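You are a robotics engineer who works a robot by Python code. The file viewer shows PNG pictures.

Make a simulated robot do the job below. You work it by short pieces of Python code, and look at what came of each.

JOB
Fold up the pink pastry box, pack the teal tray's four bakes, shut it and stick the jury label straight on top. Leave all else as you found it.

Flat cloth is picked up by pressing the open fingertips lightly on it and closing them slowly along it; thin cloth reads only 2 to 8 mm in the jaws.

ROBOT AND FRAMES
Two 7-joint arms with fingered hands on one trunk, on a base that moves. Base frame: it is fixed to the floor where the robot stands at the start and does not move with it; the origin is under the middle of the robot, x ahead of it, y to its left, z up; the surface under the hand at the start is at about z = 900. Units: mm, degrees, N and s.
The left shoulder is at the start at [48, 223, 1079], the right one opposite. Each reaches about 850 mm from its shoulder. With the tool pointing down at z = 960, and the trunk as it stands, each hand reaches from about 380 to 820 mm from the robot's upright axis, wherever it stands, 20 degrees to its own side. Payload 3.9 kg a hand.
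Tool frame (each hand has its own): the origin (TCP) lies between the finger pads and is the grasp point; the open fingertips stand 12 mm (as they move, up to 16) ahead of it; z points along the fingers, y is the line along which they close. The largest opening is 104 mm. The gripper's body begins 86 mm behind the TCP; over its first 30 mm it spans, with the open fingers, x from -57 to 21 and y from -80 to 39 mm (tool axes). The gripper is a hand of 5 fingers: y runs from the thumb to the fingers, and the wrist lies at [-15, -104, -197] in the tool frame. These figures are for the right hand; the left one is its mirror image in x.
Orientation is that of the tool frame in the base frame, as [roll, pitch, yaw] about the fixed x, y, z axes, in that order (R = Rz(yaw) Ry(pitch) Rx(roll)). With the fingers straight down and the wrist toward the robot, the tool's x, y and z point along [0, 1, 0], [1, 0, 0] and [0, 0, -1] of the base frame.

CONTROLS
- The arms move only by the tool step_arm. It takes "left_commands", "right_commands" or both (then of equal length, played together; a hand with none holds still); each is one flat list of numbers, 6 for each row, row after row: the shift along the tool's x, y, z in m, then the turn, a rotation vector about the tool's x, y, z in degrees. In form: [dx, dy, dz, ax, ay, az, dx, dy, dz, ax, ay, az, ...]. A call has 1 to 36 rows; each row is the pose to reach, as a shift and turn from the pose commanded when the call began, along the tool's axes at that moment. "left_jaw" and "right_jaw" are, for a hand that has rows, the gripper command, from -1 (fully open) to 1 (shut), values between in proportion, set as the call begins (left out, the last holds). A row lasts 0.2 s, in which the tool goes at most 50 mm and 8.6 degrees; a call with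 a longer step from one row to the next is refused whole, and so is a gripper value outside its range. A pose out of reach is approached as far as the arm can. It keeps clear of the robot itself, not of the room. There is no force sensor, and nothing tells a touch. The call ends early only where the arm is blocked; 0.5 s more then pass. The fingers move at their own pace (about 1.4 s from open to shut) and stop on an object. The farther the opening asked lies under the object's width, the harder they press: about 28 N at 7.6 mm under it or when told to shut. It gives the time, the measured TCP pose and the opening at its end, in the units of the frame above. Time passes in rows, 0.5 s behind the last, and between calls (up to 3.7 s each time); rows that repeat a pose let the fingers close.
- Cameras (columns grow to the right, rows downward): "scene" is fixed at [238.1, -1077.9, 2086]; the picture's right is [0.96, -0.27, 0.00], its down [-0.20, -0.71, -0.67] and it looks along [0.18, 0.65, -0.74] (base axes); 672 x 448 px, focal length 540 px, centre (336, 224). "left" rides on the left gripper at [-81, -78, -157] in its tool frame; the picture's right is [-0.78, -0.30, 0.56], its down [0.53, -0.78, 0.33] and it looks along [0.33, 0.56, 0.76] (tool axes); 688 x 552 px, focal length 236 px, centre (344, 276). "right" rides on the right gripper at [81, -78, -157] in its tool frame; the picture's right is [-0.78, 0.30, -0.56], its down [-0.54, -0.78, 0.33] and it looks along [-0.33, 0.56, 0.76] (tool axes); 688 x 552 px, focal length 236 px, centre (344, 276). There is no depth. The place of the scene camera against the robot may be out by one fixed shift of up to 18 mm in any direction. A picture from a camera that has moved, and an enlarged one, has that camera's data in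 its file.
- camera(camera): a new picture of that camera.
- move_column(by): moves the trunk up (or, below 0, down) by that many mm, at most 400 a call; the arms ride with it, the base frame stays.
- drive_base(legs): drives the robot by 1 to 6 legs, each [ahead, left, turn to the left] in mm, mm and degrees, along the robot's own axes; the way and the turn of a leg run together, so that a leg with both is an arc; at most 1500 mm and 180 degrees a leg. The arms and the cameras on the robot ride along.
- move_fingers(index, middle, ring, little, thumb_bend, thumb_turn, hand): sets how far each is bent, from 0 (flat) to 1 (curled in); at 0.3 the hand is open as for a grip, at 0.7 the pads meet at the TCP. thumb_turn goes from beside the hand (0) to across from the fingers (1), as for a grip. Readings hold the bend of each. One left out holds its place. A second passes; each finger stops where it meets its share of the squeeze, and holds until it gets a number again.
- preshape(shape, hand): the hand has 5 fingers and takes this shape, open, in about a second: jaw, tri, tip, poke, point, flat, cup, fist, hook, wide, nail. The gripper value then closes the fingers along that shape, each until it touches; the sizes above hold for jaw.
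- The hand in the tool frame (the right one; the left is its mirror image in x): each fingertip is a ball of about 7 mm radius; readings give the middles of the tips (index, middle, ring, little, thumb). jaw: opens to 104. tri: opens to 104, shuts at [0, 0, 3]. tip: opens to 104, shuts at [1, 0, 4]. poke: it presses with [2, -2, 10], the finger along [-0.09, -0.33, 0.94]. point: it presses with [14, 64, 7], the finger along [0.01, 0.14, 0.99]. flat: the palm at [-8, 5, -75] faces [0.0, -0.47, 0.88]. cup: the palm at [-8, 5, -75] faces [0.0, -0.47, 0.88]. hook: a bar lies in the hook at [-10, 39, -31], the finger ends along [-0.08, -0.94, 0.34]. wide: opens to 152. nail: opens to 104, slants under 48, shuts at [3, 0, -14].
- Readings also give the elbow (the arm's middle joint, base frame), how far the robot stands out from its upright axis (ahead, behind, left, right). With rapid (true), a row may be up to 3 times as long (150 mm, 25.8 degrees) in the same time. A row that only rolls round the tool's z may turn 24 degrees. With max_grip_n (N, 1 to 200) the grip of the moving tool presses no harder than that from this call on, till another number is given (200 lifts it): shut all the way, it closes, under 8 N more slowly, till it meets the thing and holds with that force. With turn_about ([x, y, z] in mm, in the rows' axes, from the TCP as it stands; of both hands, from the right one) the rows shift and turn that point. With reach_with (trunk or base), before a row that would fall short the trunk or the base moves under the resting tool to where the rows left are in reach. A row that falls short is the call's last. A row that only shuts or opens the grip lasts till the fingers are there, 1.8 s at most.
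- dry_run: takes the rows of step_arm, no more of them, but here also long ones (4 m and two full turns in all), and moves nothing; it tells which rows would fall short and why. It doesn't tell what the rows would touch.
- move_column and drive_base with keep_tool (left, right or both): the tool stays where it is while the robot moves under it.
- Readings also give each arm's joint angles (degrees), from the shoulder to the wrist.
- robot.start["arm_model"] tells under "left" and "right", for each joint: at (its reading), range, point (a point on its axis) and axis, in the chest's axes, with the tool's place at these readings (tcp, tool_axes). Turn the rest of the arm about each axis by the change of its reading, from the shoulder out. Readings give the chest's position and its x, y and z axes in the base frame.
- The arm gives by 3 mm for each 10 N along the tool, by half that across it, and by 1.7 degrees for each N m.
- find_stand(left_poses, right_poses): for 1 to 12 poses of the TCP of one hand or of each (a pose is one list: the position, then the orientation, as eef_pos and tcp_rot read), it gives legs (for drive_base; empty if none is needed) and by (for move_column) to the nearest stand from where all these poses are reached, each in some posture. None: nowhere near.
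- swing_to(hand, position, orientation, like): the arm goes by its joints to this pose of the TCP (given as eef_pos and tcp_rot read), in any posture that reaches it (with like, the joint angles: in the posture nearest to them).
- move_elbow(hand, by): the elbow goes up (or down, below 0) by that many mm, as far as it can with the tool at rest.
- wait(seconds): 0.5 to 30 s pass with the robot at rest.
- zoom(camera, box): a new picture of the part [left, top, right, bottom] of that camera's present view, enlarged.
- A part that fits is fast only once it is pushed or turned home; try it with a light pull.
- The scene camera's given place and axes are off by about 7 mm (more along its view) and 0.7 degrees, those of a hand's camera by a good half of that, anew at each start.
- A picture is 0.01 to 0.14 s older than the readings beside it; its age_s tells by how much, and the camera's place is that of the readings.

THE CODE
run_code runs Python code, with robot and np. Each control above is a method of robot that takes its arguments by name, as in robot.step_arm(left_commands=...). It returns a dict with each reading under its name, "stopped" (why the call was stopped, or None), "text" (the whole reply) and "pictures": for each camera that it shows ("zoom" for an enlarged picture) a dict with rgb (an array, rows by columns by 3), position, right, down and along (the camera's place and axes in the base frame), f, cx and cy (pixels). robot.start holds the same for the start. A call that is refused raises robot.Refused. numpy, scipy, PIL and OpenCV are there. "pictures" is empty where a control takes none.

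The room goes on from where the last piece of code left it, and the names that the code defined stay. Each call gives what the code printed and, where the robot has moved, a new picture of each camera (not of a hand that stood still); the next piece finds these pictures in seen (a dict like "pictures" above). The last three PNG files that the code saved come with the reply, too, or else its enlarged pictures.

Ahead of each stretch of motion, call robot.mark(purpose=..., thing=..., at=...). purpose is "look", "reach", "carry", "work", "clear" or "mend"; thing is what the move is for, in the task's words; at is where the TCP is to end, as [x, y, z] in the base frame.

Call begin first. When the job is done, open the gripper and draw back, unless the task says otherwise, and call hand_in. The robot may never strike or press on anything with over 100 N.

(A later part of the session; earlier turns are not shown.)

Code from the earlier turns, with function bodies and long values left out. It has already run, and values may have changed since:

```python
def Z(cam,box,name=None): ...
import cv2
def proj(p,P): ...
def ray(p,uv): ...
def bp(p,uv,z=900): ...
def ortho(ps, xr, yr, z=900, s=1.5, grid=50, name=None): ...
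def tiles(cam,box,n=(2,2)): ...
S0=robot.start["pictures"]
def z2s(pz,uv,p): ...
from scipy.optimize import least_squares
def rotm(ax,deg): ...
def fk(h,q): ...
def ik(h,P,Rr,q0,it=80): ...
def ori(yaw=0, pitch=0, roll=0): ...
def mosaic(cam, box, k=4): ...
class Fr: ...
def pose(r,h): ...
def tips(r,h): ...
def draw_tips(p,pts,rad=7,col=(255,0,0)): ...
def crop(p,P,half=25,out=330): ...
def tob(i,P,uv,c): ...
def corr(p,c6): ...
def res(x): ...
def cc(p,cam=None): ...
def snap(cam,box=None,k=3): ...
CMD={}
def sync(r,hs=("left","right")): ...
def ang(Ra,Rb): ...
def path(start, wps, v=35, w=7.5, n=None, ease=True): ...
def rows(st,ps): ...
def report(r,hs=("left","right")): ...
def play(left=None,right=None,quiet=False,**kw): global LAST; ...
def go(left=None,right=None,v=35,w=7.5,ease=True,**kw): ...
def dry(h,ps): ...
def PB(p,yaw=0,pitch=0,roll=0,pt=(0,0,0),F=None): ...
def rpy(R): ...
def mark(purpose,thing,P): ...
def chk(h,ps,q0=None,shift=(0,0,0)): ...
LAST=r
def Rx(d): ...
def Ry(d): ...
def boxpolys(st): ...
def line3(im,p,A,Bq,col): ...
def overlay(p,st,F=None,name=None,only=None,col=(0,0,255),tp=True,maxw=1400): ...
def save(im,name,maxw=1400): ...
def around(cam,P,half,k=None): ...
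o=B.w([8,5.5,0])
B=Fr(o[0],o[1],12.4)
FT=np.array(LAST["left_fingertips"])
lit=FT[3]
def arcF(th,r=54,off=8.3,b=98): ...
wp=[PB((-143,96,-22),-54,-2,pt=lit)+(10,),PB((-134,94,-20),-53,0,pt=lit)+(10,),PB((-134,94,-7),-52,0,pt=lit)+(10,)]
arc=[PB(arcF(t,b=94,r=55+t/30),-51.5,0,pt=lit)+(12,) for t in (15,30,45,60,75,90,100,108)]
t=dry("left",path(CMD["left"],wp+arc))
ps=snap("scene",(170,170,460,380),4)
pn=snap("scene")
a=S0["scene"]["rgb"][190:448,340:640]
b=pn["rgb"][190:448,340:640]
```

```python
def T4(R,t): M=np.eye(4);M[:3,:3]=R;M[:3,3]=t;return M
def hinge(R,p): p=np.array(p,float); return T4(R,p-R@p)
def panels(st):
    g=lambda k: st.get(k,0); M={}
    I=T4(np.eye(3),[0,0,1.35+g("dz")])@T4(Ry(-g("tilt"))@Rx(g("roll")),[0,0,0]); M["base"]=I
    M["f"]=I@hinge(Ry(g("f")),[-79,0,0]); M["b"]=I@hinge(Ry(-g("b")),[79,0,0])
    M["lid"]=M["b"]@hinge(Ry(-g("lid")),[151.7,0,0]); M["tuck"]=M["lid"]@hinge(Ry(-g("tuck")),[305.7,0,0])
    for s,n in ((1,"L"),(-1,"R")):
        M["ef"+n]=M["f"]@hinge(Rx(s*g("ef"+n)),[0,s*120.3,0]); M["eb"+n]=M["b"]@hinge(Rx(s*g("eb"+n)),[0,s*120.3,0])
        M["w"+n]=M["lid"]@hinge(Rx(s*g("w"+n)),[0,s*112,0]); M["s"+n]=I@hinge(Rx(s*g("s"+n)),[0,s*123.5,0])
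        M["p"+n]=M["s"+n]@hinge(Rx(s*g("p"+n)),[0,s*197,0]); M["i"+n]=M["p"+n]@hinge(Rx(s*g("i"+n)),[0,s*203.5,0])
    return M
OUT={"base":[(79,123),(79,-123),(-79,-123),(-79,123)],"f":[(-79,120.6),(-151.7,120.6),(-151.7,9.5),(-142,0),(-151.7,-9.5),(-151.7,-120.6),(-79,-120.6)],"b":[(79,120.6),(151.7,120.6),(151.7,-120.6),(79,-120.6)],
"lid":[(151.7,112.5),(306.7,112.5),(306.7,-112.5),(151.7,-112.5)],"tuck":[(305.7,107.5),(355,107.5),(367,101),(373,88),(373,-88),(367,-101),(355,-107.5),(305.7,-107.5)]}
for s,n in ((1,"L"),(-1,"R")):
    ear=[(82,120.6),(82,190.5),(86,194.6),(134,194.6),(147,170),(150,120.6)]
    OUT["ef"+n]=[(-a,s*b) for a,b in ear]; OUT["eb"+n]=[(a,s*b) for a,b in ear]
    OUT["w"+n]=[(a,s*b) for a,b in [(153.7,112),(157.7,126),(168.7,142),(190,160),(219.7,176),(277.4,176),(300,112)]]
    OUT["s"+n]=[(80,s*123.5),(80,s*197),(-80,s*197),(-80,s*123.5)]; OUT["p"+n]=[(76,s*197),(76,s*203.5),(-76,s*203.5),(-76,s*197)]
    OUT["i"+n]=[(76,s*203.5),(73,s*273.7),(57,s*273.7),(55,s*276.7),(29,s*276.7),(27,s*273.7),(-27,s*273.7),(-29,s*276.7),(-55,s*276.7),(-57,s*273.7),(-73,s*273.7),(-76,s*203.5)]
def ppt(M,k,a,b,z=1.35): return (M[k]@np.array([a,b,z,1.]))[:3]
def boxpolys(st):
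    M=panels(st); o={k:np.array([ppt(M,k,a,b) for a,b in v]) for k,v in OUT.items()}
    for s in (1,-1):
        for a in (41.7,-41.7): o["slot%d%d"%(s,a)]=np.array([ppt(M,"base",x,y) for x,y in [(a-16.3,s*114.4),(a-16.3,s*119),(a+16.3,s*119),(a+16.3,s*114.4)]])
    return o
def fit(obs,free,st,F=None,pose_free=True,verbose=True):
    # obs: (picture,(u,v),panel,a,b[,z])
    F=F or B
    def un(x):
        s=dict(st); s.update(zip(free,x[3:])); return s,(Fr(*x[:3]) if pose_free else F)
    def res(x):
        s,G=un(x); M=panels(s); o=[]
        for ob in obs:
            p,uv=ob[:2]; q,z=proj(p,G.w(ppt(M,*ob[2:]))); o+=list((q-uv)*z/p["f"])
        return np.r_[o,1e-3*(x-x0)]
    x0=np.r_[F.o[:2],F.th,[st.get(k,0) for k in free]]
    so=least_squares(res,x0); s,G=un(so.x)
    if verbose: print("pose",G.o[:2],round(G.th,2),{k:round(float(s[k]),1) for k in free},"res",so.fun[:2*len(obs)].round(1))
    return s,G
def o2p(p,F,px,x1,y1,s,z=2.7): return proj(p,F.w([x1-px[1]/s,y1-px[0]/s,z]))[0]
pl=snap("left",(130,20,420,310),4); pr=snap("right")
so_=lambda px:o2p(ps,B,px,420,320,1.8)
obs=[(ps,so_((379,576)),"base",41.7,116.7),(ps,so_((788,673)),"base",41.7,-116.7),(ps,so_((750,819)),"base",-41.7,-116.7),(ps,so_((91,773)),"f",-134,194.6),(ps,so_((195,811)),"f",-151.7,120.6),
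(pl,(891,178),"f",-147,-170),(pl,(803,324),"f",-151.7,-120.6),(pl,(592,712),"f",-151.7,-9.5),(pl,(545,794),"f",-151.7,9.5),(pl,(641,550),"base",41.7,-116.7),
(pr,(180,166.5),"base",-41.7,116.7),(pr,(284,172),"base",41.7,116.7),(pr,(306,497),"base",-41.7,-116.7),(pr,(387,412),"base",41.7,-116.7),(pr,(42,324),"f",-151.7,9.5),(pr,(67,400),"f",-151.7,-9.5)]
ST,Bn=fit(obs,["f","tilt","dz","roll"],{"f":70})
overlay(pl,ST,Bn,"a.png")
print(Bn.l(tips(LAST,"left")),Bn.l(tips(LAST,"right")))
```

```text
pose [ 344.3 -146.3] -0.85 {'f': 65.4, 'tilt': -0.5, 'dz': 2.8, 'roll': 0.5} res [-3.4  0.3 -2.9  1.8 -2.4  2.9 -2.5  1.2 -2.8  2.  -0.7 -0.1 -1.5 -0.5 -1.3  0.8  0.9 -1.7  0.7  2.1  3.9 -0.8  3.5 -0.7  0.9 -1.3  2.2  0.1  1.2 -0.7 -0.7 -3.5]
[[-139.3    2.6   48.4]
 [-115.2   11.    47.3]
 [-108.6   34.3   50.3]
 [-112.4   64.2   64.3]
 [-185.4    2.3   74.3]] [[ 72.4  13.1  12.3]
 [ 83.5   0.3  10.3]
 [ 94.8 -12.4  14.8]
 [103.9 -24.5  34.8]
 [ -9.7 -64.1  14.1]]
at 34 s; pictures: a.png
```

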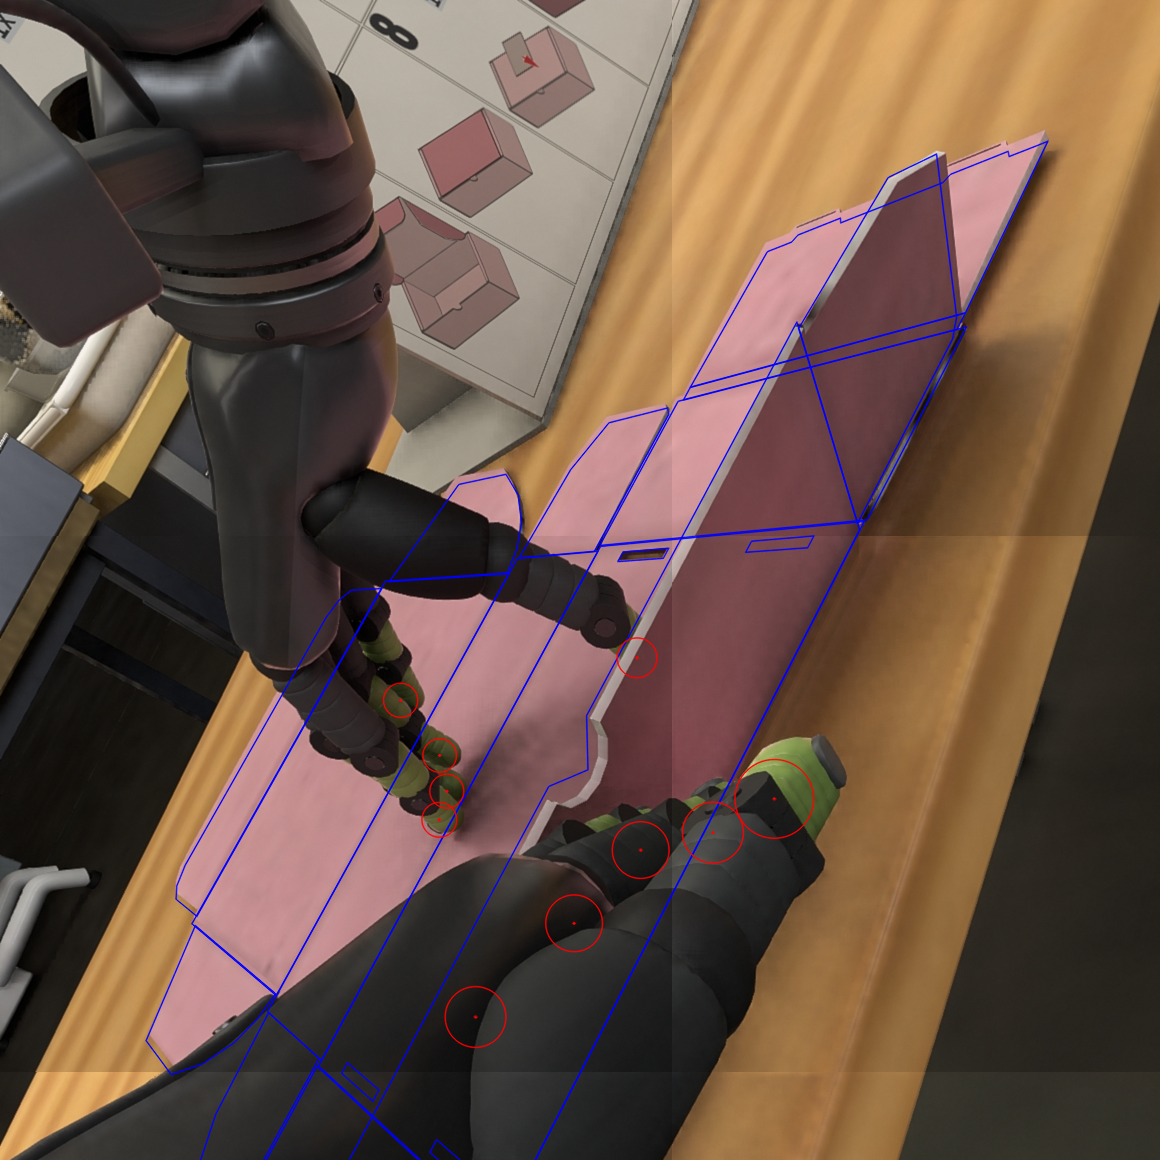

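```python
B=Bn
RB=Fr(-245.4,-234.8,8.5)
def TF(x,y,th): o=RB.w([x,y,0]); return Fr(o[0],o[1],8.5+th)
def moveF(pr,F0,F1): return (F1.w(F0.l(pr[0])),F1.R@F0.R.T@pr[1])
G=TF(585,0,0)
Lw=[PB((-150,55,50),-40,0,pt=lit),PB((-172,10,42),-50,0,pt=lit,F=G)]
mark("mend","pink pastry box",moveF(CMD["right"],B,G)[0])
pl_=path(CMD["left"],Lw,v=20); pr_=[CMD["right"]]*3+path(CMD["right"],[moveF(CMD["right"],B,G)],v=6,w=1.5)
print(dry("left",pl_))
play(left=pl_,right=pr_)
B=G
ps=snap("scene",(170,170,440,380),4)
overlay(ps,{"f":45},name="a.png")
pl=snap("left",(130,20,420,310),4); overlay(pl,{"f":45},name="b.png")
print(B.l(tips(LAST,"right")))
```

```text
every row is in reach
left fingertips at the last pose, as now bent (base frame): [[134.0, -228.0, 932.0], [158.0, -220.0, 931.0], [166.0, -198.0, 935.0], [167.0, -168.0, 954.0], [87.0, -225.0, 958.0]]
t 38.2 stopped None
left B: [-272.4  -14.5    8.3] err [-0.2 -0.6 -1.5] rot err [-0.2  0.1 -0.1] w 0.0 bend [0.01, 0.0, 0.0, 0.0, 0.7, 0.0] q [ 60  40 -74 135  46 -74  40]
right B: [ 26.5 -29.4  12.9] err [ 1.9 -2.3  2.4] rot err [ 0.4 -0.5 -0.4] w 103.3 bend [0.3, 0.3, 0.3, 0.3, 0.3, 0.97] q [ 70  18 -63  69  61 -62   4]
[[ 73.2   9.7  10.5]
 [ 83.7  -1.   10.7]
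 [ 95.4 -15.9  13.2]
 [104.2 -28.3  33.2]
 [-12.6 -71.4  10.1]]
at 38 s; pictures: scene, right, left, a.png, b.png
```

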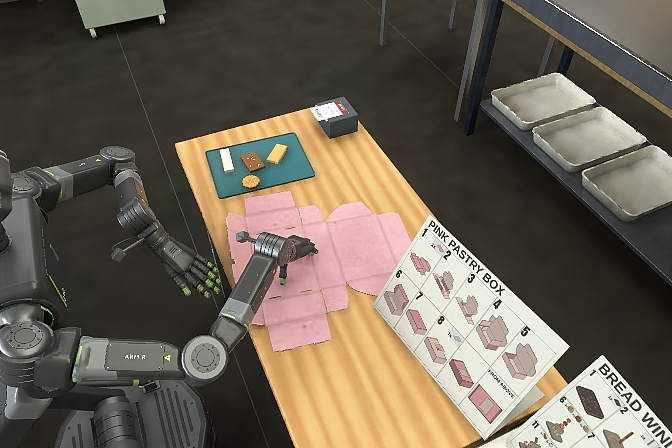

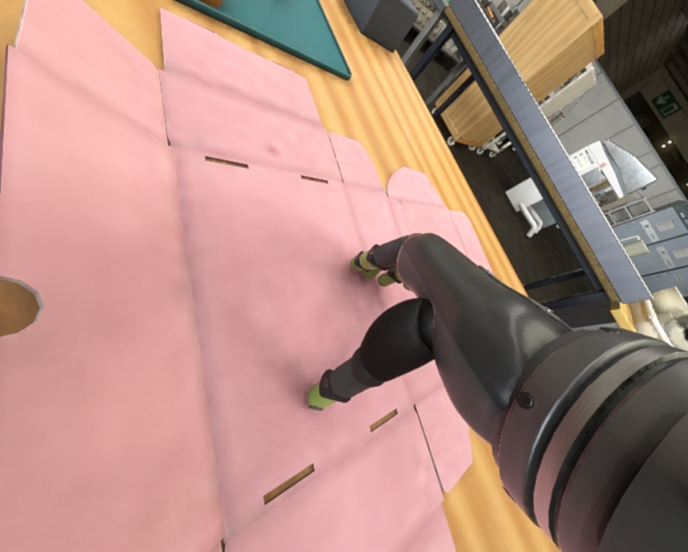

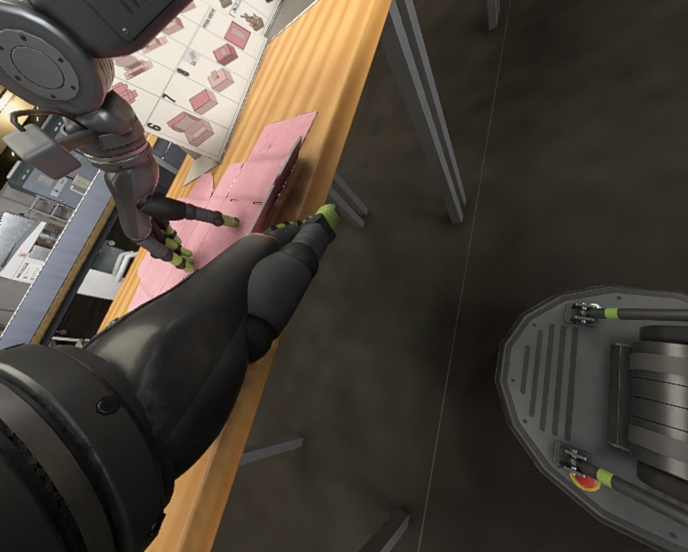

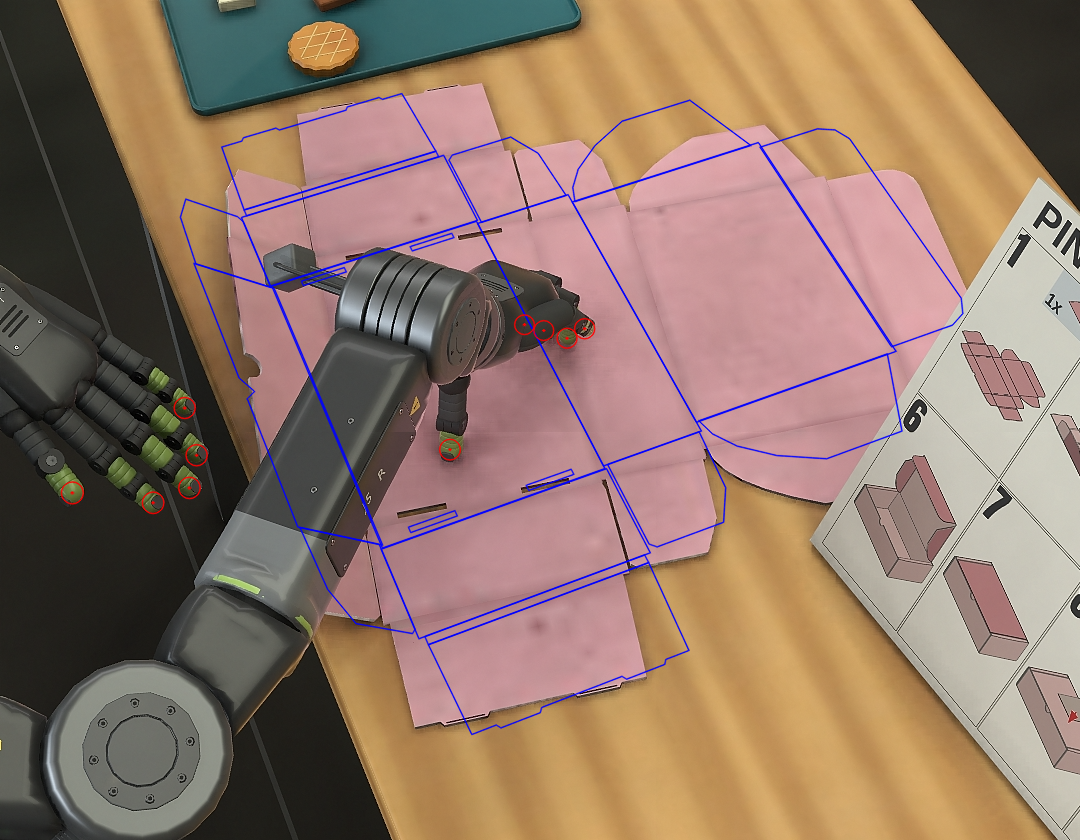

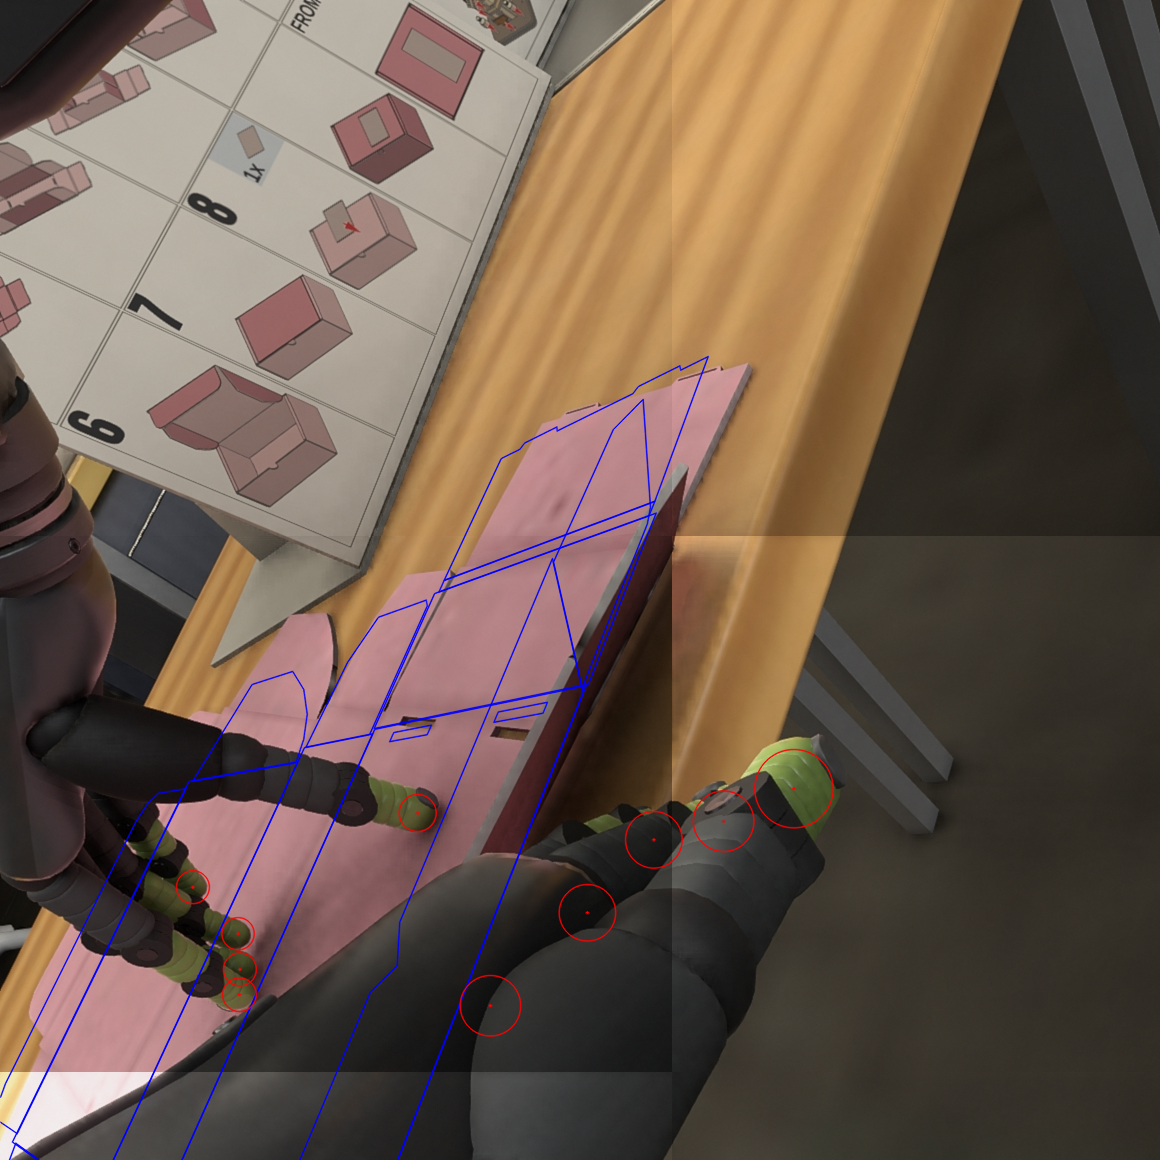

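```python
pr=snap("right")
obs=[(ps,(480,234),"base",41.7,116.7),(ps,(546,486),"base",41.7,-116.7),(ps,(422,510),"base",-41.7,-116.7),(ps,(483,83),"iL",73,273.7),(ps,(415,727),"iR",-73,-273.7),(ps,(647,677),"iR",73,-273.7),(ps,(238,170),"f",-134,194.6),
(pr,(227,162),"base",-41.7,116.7),(pr,(314,180),"base",41.7,116.7),(pr,(289,483),"base",-41.7,-116.7),(pr,(383,420),"base",41.7,-116.7),(pr,(8,46),"f",-151.7,120.6),(pl,(570,657),"f",-151.7,-120.6),(pl,(511,733),"base",-41.7,-116.7),(pl,(418,721),"base",41.7,-116.7)]
ST,B=fit(obs,["f"],{"f":30})
print(RB.l(B.o))
pn=snap("scene",(350,190,672,448),3); save(pn["rgb"],"a.png")
a=S0["scene"]["rgb"][190:448,340:672]; b=snap("scene")["rgb"][190:448,340:672]
save(cv2.resize(cv2.addWeighted(a,.5,b,.5,0),None,fx=3,fy=3,interpolation=cv2.INTER_CUBIC),"b.png",1500)
save(snap("left",(160,140,260,220),6)["rgb"],"c.png")
```

```text
pose [ 347.6 -144.3] -1.29 {'f': 34.7} res [-1.   0.5 -1.1  0.4 -0.5  1.1 -2.1  0.8 -0.3  0.7 -0.9  0.2 -0.7  0.4  1.6  0.3  1.8 -0.7  2.  -0.8  1.9 -0.7  1.4 -0.8  0.8  0.1  2.   1.2  0.7  1.8]
[599.8   1.9   0. ]
at 38 s; pictures: a.png, b.png, c.png
```

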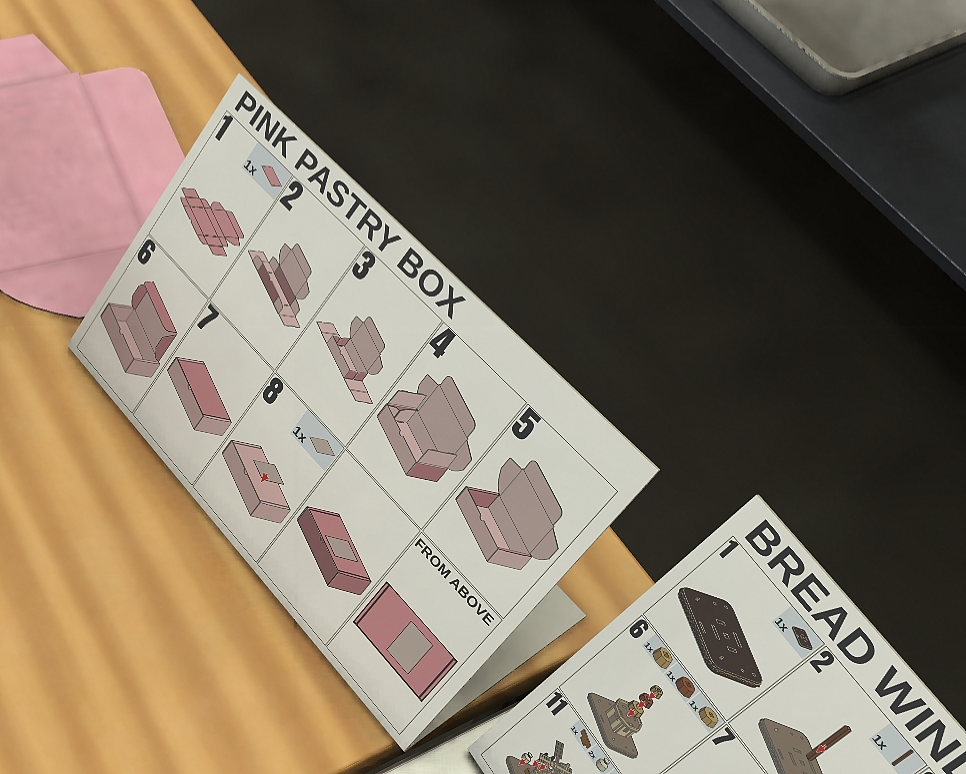

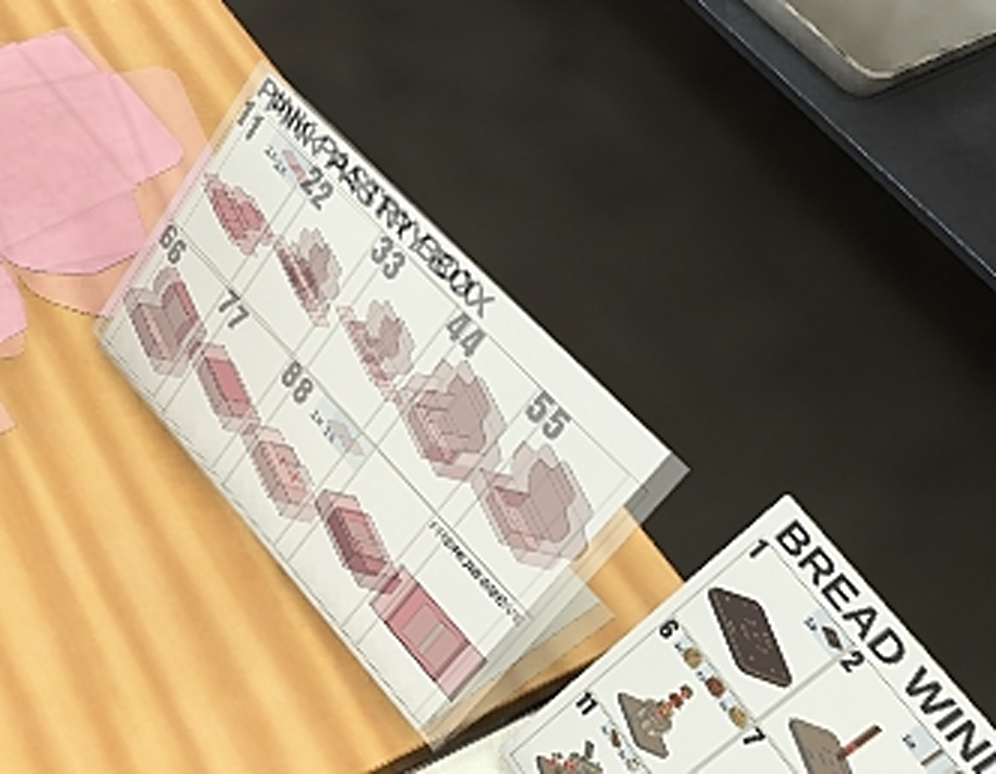

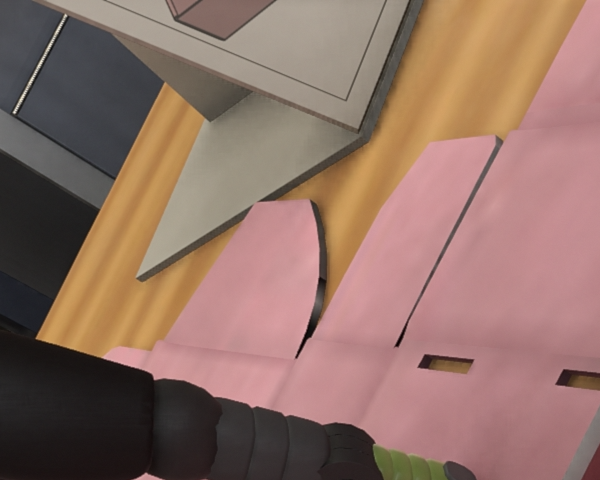

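```python
JT=np.array(robot.start["right_fingertips"]); idx=JT[0]
FT=np.array(LAST["left_fingertips"]); print(FT, B.l(tips(LAST,"right")))
P0,R0_=CMD["right"]
Rw=[(P0+[0,0,12],R0_,10),PB((-55,80,19),96,0,pt=idx),PB((-80,85,13.5),96,0,pt=idx)+(12,),PB((-128,88,13.5),96,0,pt=idx)+(10,)]
Lw=[PB((412,-5,5),-32,0,pt=FT[2],F=RB)]
Lw=[(RB.w([412,-5,5])-RB.R@ori(-36)@FT[2],RB.R@ori(-36))]
pr_=path(CMD["right"],Rw,v=20); pl_=path(CMD["left"],Lw,v=8,w=3)
print(dry("right",pr_)); print(dry("left",pl_)); print(RB.l(FT@Lw[0][1].T+Lw[0][0]))
chk("right",Rw); chk("left",Lw)
```

```text
[[-10.4  93.7 -21.7]
 [ 10.7 107.2 -20.1]
 [ 33.1  98.  -23.1]
 [ 54.3  76.5 -37. ]
 [-39.5  57.1 -46.6]] [[ 56.2  17.6  10.5]
 [ 68.4   8.9  10.7]
 [ 82.5  -3.8  13.2]
 [ 93.2 -14.5  33.2]
 [-14.5 -76.8  10.1]]
every row is in reach
right fingertips at the last pose, as now bent (base frame): [[222.0, -54.0, 913.0], [237.0, -51.0, 913.0], [255.0, -50.0, 916.0], [270.0, -51.0, 935.0], [237.0, -171.0, 914.0]]
every row is in reach
left fingertips at the last pose, as now bent (base frame): [[138.0, -218.0, 904.0], [160.0, -204.0, 903.0], [162.0, -181.0, 907.0], [153.0, -151.0, 920.0], [92.0, -226.0, 930.0]]
[[383.  -37.7   3.6]
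 [406.3 -28.5   2. ]
 [412.   -5.    5. ]
 [407.1  24.8  18.9]
 [336.2 -39.7  28.5]]
 ok 41 [ 73  18 -67  68  64 -61   4] elbow [-222. -354.  185.] wrist [ -32. -119.  220.]
 ok 32 [ 74   9 -66  56  90 -71 -47] elbow [-219. -304.  190.] wrist [-17. -80. 219.]
 ok 34 [ 73  11 -67  64  89 -69 -42] elbow [-221. -317.  182.] wrist [-42. -75. 214.]
 ok 38 [ 71  15 -70  78  86 -67 -31] elbow [-224. -341.  174.] wrist [-90. -72. 214.]
 ok 7 [ 61  37 -84 137  31 -80  61] elbow [-407.  334.  144.] wrist [-374.   35.  179.]
at 38 s; pictures: scene
```

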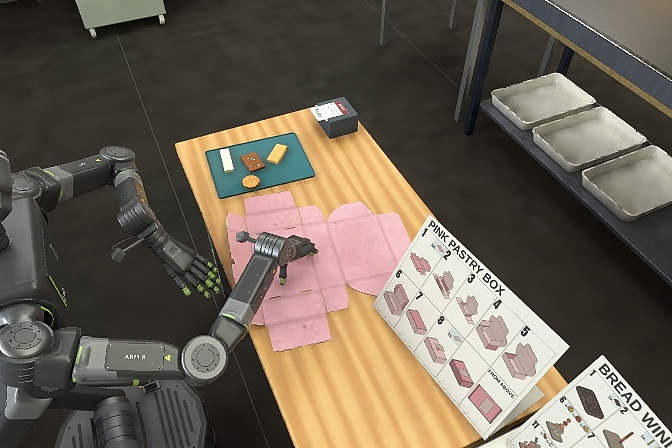

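```python
mark("mend","pink pastry box",Rw[-1][0])
play(left=pl_,right=pr_)
ps=snap("scene",(170,170,440,380),4); pr=snap("right")
o=B.w([-37,10,0]); G=Fr(o[0],o[1],B.th+4)
overlay(ps,ST,G,name="a.png")
```

```text
t 41.8 stopped None
left B: [-287.1  -26.4  -17. ] err [-0.7 -1.3  1.1] rot err [-0.   0.2 -0. ] w 0.0 bend [0.01, 0.0, 0.0, 0.0, 0.7, 0.0] q [ 54  35 -77 137  30 -84  56]
right B: [-114.2   30.5   17.6] err [1.9 0.1 1.1] rot err [-0.   0.4 -0.1] w 101.7 bend [0.3, 0.3, 0.3, 0.3, 0.3, 0.97] q [ 67  14 -63  79  80 -72 -32]
at 42 s; pictures: scene, right, left, a.png
```

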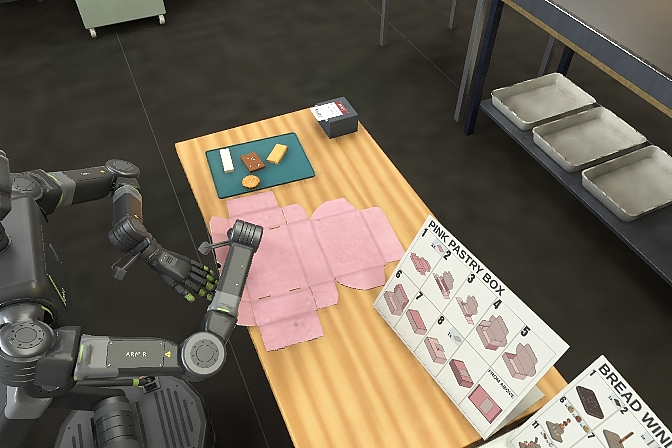

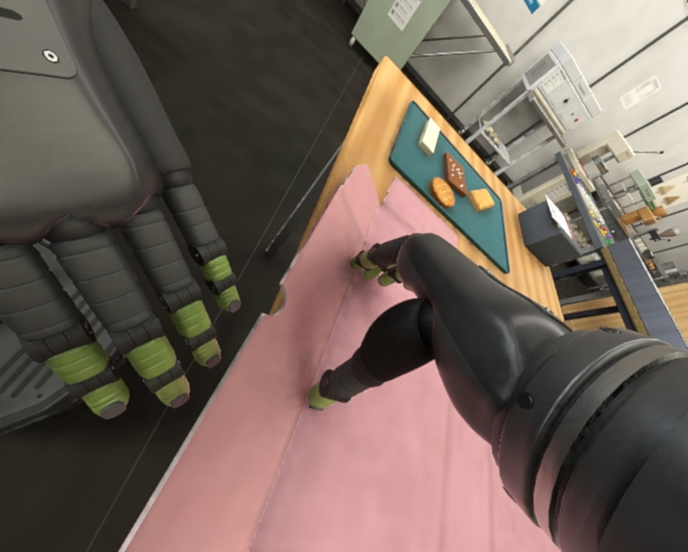

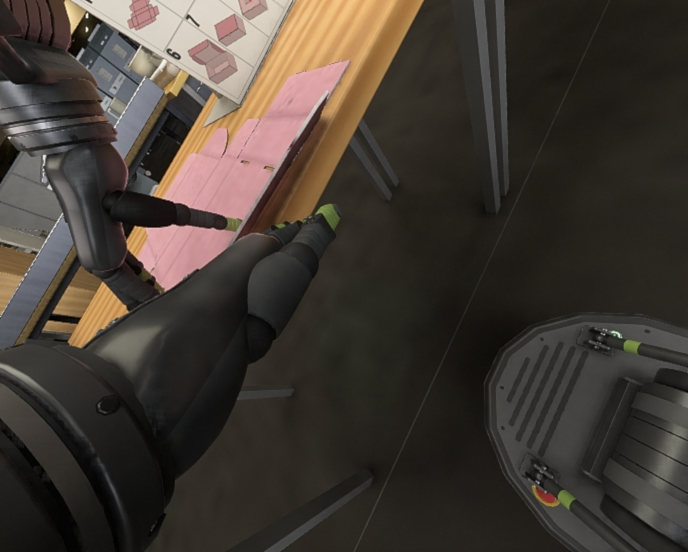

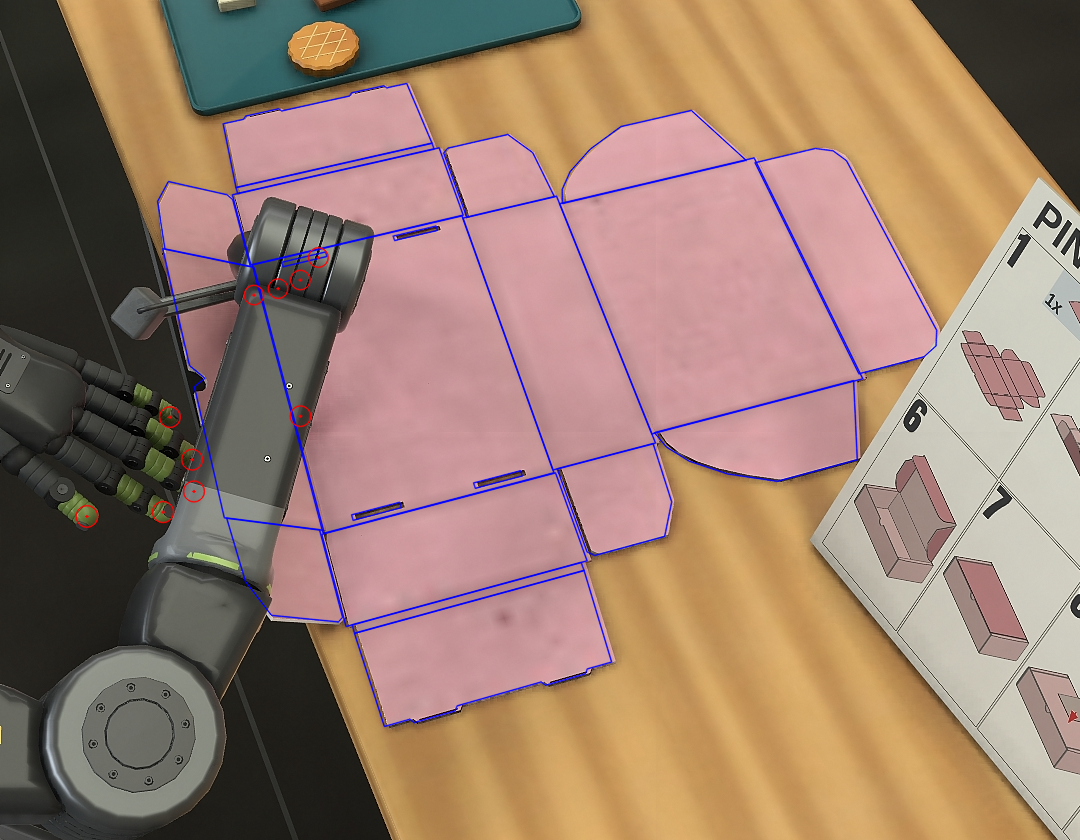

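```python
B=G
def pushpose(R,T,ref,H,d,n,r,lat,off=8.3,use=None,F=None):
    # R: tool axes in the box frame; the leading tip of T touches the plane through H (along d, outward normal n)
    F=F or B; H=np.array(H,float); d=np.array(d,float); n=np.array(n,float)
    P=H+r*d+np.array(lat,float)-R@T[ref]; W=T[use if use is not None else range(len(T))]@R.T+P
    P=P+n*(off-((W-H)@n).min()); return (F.w(P),F.R@R)
def frontp(th,r,R,T,ref,b,use=None):
    t=np.radians(th); return pushpose(R,T,ref,(-79,0,1.35),(-np.cos(t),0,np.sin(t)),(-np.sin(t),0,-np.cos(t)),r,(0,b,0),use=use)
FT=np.array(LAST["left_fingertips"])
Rw=[PB((-40,10,22),92),PB((-3,0,19),90),PB((-3,0,5.5),90)+(4,)]
mark("reach","pink pastry box: floor",Rw[-1][0])
go(right=Rw,v=25)
print(LAST["right_fingertips"]); print(B.l(tips(LAST,"right")))
arc=[frontp(t,r,ori(-33),FT,2,-12,use=[0,1,2,3])+(11,) for t,r in ((22,62),(35,60),(50,58),(65,56),(80,54),(95,53),(110,52),(123,51))]
for w_ in arc: print(B.l(FT@w_[1].T+w_[0])[1:4].ravel())
print(dry("left",path(CMD["left"],arc)))
```

```text
t 43.7 stopped None
left B: [-254.   -19.4  -15.9] err [-2.7 -1.8  2.2] rot err [ 0.   0.2 -0.1] w 0.0 bend [0.01, 0.0, 0.0, 0.0, 0.7, 0.0] q [ 54  35 -77 137  30 -84  56]
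right B: [-1.2  0.6 12.4] err [1.8 0.6 6.9] rot err [ 1.3 -0.3 -0.1] w 101.0 bend [0.3, 0.31, 0.3, 0.3, 0.29, 0.97] q [ 70  11 -60  60  85 -71 -47]
[[6.2, 58.1, 3.1], [-10.9, 58.4, 3.2], [-28.1, 58.6, 0.4], [-43.2, 57.4, -19.6], [0.5, -59.4, 2.2]]
[[ -7.2  58.8  10.6]
 [  9.9  59.1  10.6]
 [ 27.   59.2  13.5]
 [ 42.   57.5  33.5]
 [ -1.8 -58.7   8.9]]
[-148.   -35.8    4.2 -143.5  -12.     7.2 -150.    17.5   21.1]
[-141.8  -35.8   19.7 -137.3  -12.    22.7 -143.8   17.5   36.6]
[-130.2  -35.8   34.9 -125.7  -12.    37.9 -132.2   17.5   51.8]
[-114.7  -35.8   45.6 -110.2  -12.    48.6 -116.7   17.5   62.5]
[-101.   -35.8   50.1  -96.6  -12.    53.1 -103.    17.5   67. ]
[-87.1 -35.8  51.9 -82.6 -12.   54.9 -89.1  17.5  68.8]
[-73.5 -35.8  50.1 -69.  -12.   53.1 -75.5  17.5  67. ]
[-62.7 -35.8  45.6 -58.2 -12.   48.6 -64.7  17.5  62.5]
every row is in reach
left fingertips at the last pose, as now bent (base frame): [[227.0, -186.0, 948.0], [249.0, -174.0, 947.0], [252.0, -150.0, 951.0], [245.0, -120.0, 964.0], [180.0, -192.0, 974.0]]
at 44 s; pictures: scene, right
```

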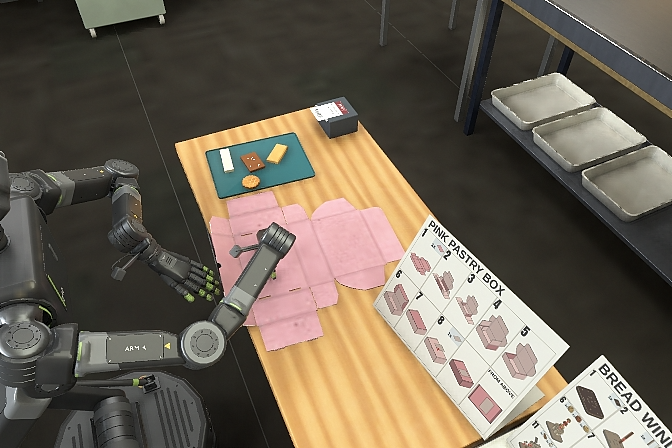

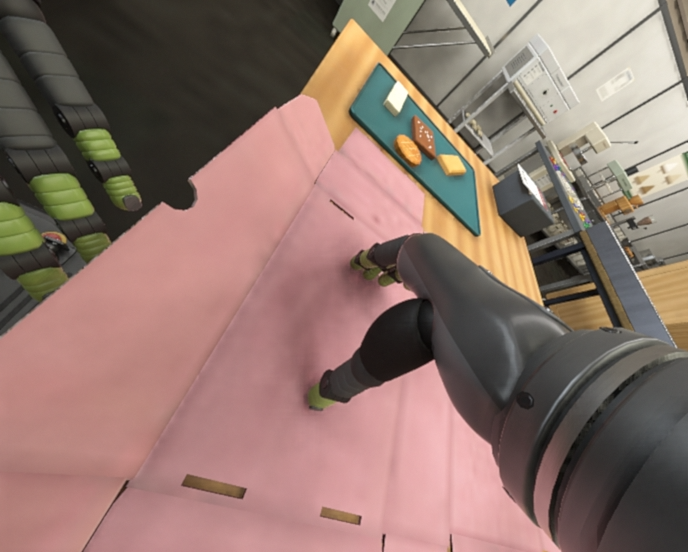

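```python
mark("work","pink pastry box: front wall",arc[-1][0])
go(left=arc)
print(B.l(tips(LAST,"left")),B.l(tips(LAST,"right")))
pr=snap("right",(0,0,440,552),2); overlay(pr,{"f":123},name="a.png")
```

```text
t 47.0 stopped None
left B: [-161.9   12.1   29.1] err [-3.5 -1.5  3.6] rot err [ 0.  -0.1 -0.3] w 0.0 bend [0.01, 0.0, 0.01, 0.0, 0.7, 0.0] q [ 64  39 -70 124  49 -75  41]
right B: [-1.3  1.7 12.5] err [1.7 1.7 7. ] rot err [ 1.1 -0.4 -0.1] w 92.6 bend [0.3, 0.28, 0.3, 0.3, 0.38, 0.97] q [ 70  11 -60  59  85 -71 -46]
[[ -89.4  -48.    50.9]
 [ -66.5  -37.8   49.4]
 [ -63.7  -14.2   51.3]
 [ -69.    15.4   66.2]
 [-136.   -52.2   75.7]] [[ -7.4  59.9  10.5]
 [ 11.1  64.3  11. ]
 [ 26.9  60.3  13.4]
 [ 41.8  58.7  33.5]
 [ -1.9 -56.5  10.2]]
at 50 s; pictures: scene, right, left, a.png
```

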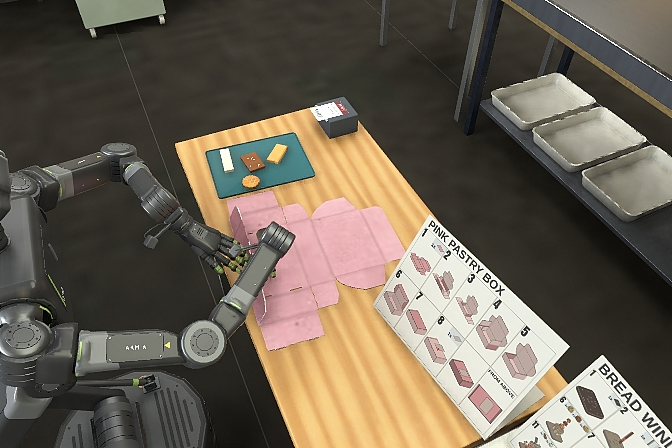

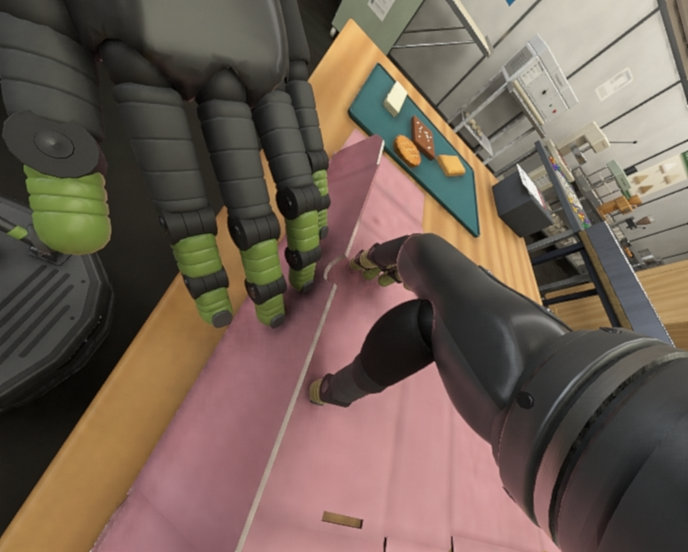

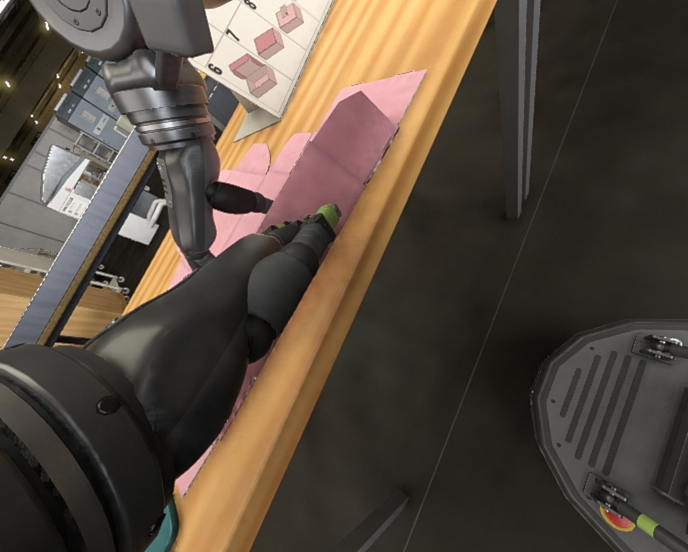

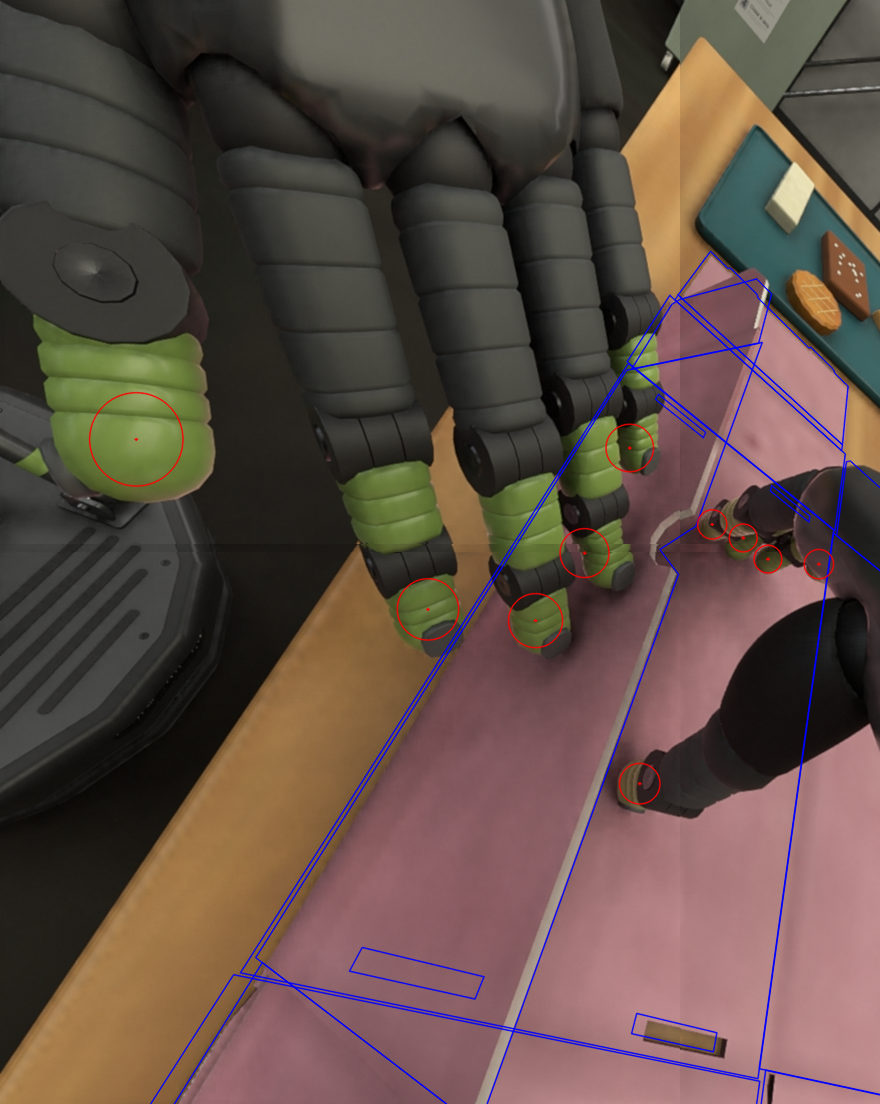

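```python
def toolcam(p,h): 
    P,R=pose(LAST,h); q=dict(p); q["position"]=(p["position"]-P)@R
    for k in ("right","down","along"): q[k]=p[k]@R
    return q
ps=snap("scene",(125,160,300,300),6); save(ps["rgb"],"a.png")
pl=snap("left",(0,0,360,552),2); save(pl["rgb"],"b.png")
print(LAST["left_fingertips"])
```

```text
[[-10.4, 93.7, -21.7], [10.7, 107.2, -20.1], [32.0, 96.6, -22.0], [53.8, 75.9, -36.9], [-39.5, 57.1, -46.6]]
at 56 s; pictures: a.png, b.png
```

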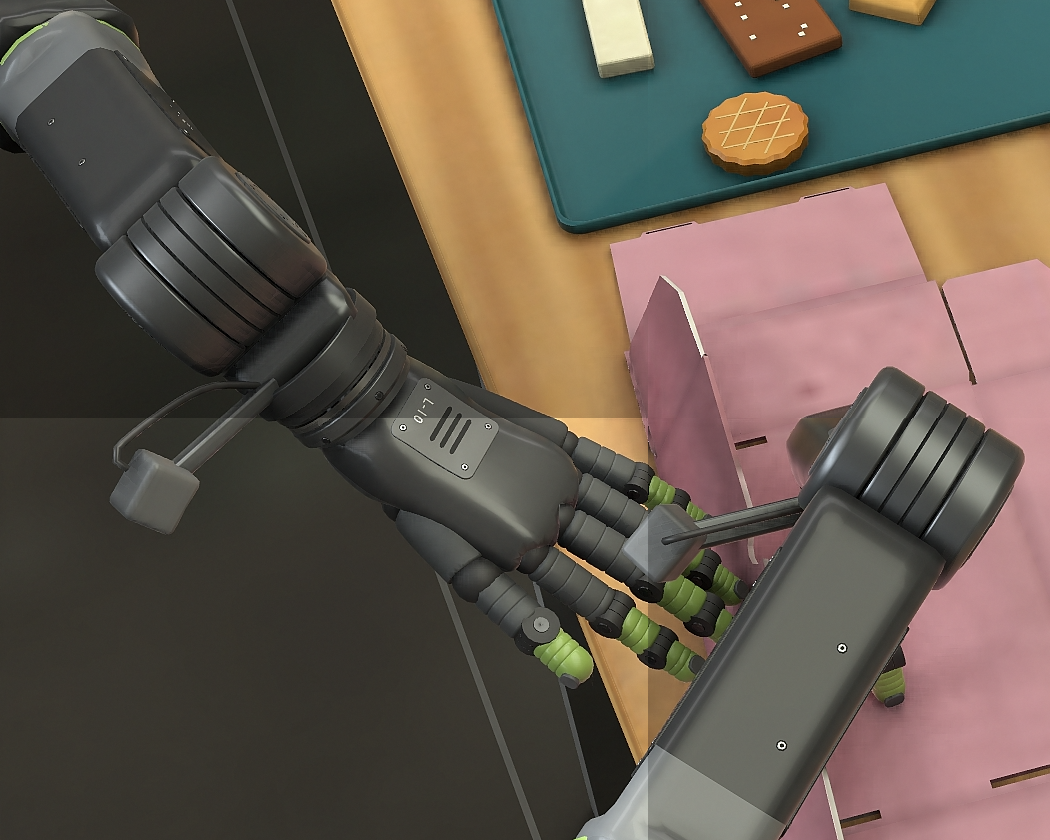

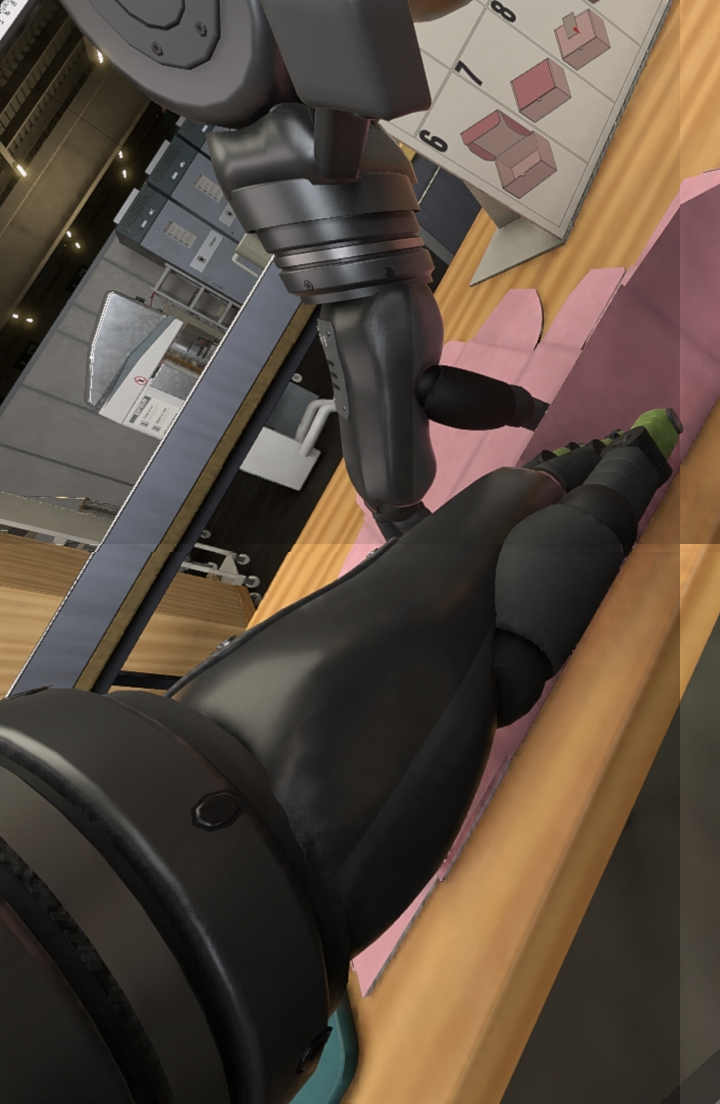

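```python
def tri(obs):
    A=np.zeros((3,3));b=np.zeros(3)
    for p,uv in obs:
        d=ray(p,uv); M=np.eye(3)-np.outer(d,d); A+=M; b+=M@p["position"]
    X=np.linalg.solve(A,b); return X,max(np.linalg.norm(np.cross(X-p["position"],ray(p,uv))) for p,uv in obs)
a_,b_=toolcam(ps,"left"),toolcam(pr,"left")
for n,u,v in [("itip",(684,662),(425,618)),("iDIP",(655,648),(410,562)),("iPIP",(612,614),(373,447)),("iMCP",(527,556),(258,100)),("mPIP",(655,582),(508,460)),("mMCP",(555,512),(425,135)),("lPIP",(640,481),(633,317)),("lMCP",(568,443),(598,130)),("tIP",(537,630),(108,280)),("ttip",(573,664),(133,440))]:
    print(n,*tri([(a_,u),(b_,v)]))
c_=toolcam(pl,"left")
print("tMCP",tri([(a_,(472,578)),(c_,(598,515))])); print("tbase",tri([(a_,(410,515)),(c_,(505,685))]))
# right thumb (jaw) from the left camera, on the plane x=0..-8
d_=toolcam(pl,"right")
for n,uv in (("base",(432,385)),("mcp",(520,407)),("knuckle top",(365,500)),("palm end",(425,495)),("wrist ring",(360,292)),("back",(320,320)),("heel",(440,320))):
    dd=ray(d_,uv); t=(3-d_["position"][0])/dd[0]; print(n,d_["position"]+t*dd)
```

```text
itip [-14.3  97.  -33. ] 0.028877648027886806
iDIP [-13.   84.9 -37.1] 1.2965618882542593
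iPIP [-12.1  66.7 -52.4] 1.6468464812276133
iMCP [-11.4  29.9 -80.4] 0.4827451406693616
mPIP [  6.2  79.  -58.2] 0.36644914310042426
mMCP [ 10.3  33.4 -83.8] 2.0518763648058114
lPIP [ 56.7  50.8 -60.6] 0.11424146872436969
lMCP [ 51.   22.2 -83.7] 0.41100964213804303
tIP [-33.9  41.2 -60.6] 0.4047501522893448
ttip [-39.7  58.8 -50. ] 0.39893262399564355
tMCP (array([-26.6,  10. , -76. ]), np.float64(1.157856972894357))
tbase (array([ -5.1, -26.9, -86.8]), np.float64(2.0673266325150856))
base [  3.  -30.8 -91.9]
mcp [  3.  -47.3 -49.9]
knuckle top [  3.   33.6 -90.1]
palm end [  3.   19.2 -68. ]
wrist ring [   3.   -47.1 -132.7]
back [   3.   -28.  -138.5]
heel [   3.   -58.5 -103.3]
at 56 s; pictures: none, as the robot has not moved
```

```python
from matplotlib.path import Path as MP
```

```text
Traceback (most recent call last):
  File "code31", line 2, in <module>
    from matplotlib.path import Path as MP
ModuleNotFoundError: No module named 'matplotlib'
at 56 s; pictures: none, as the robot has not moved
```

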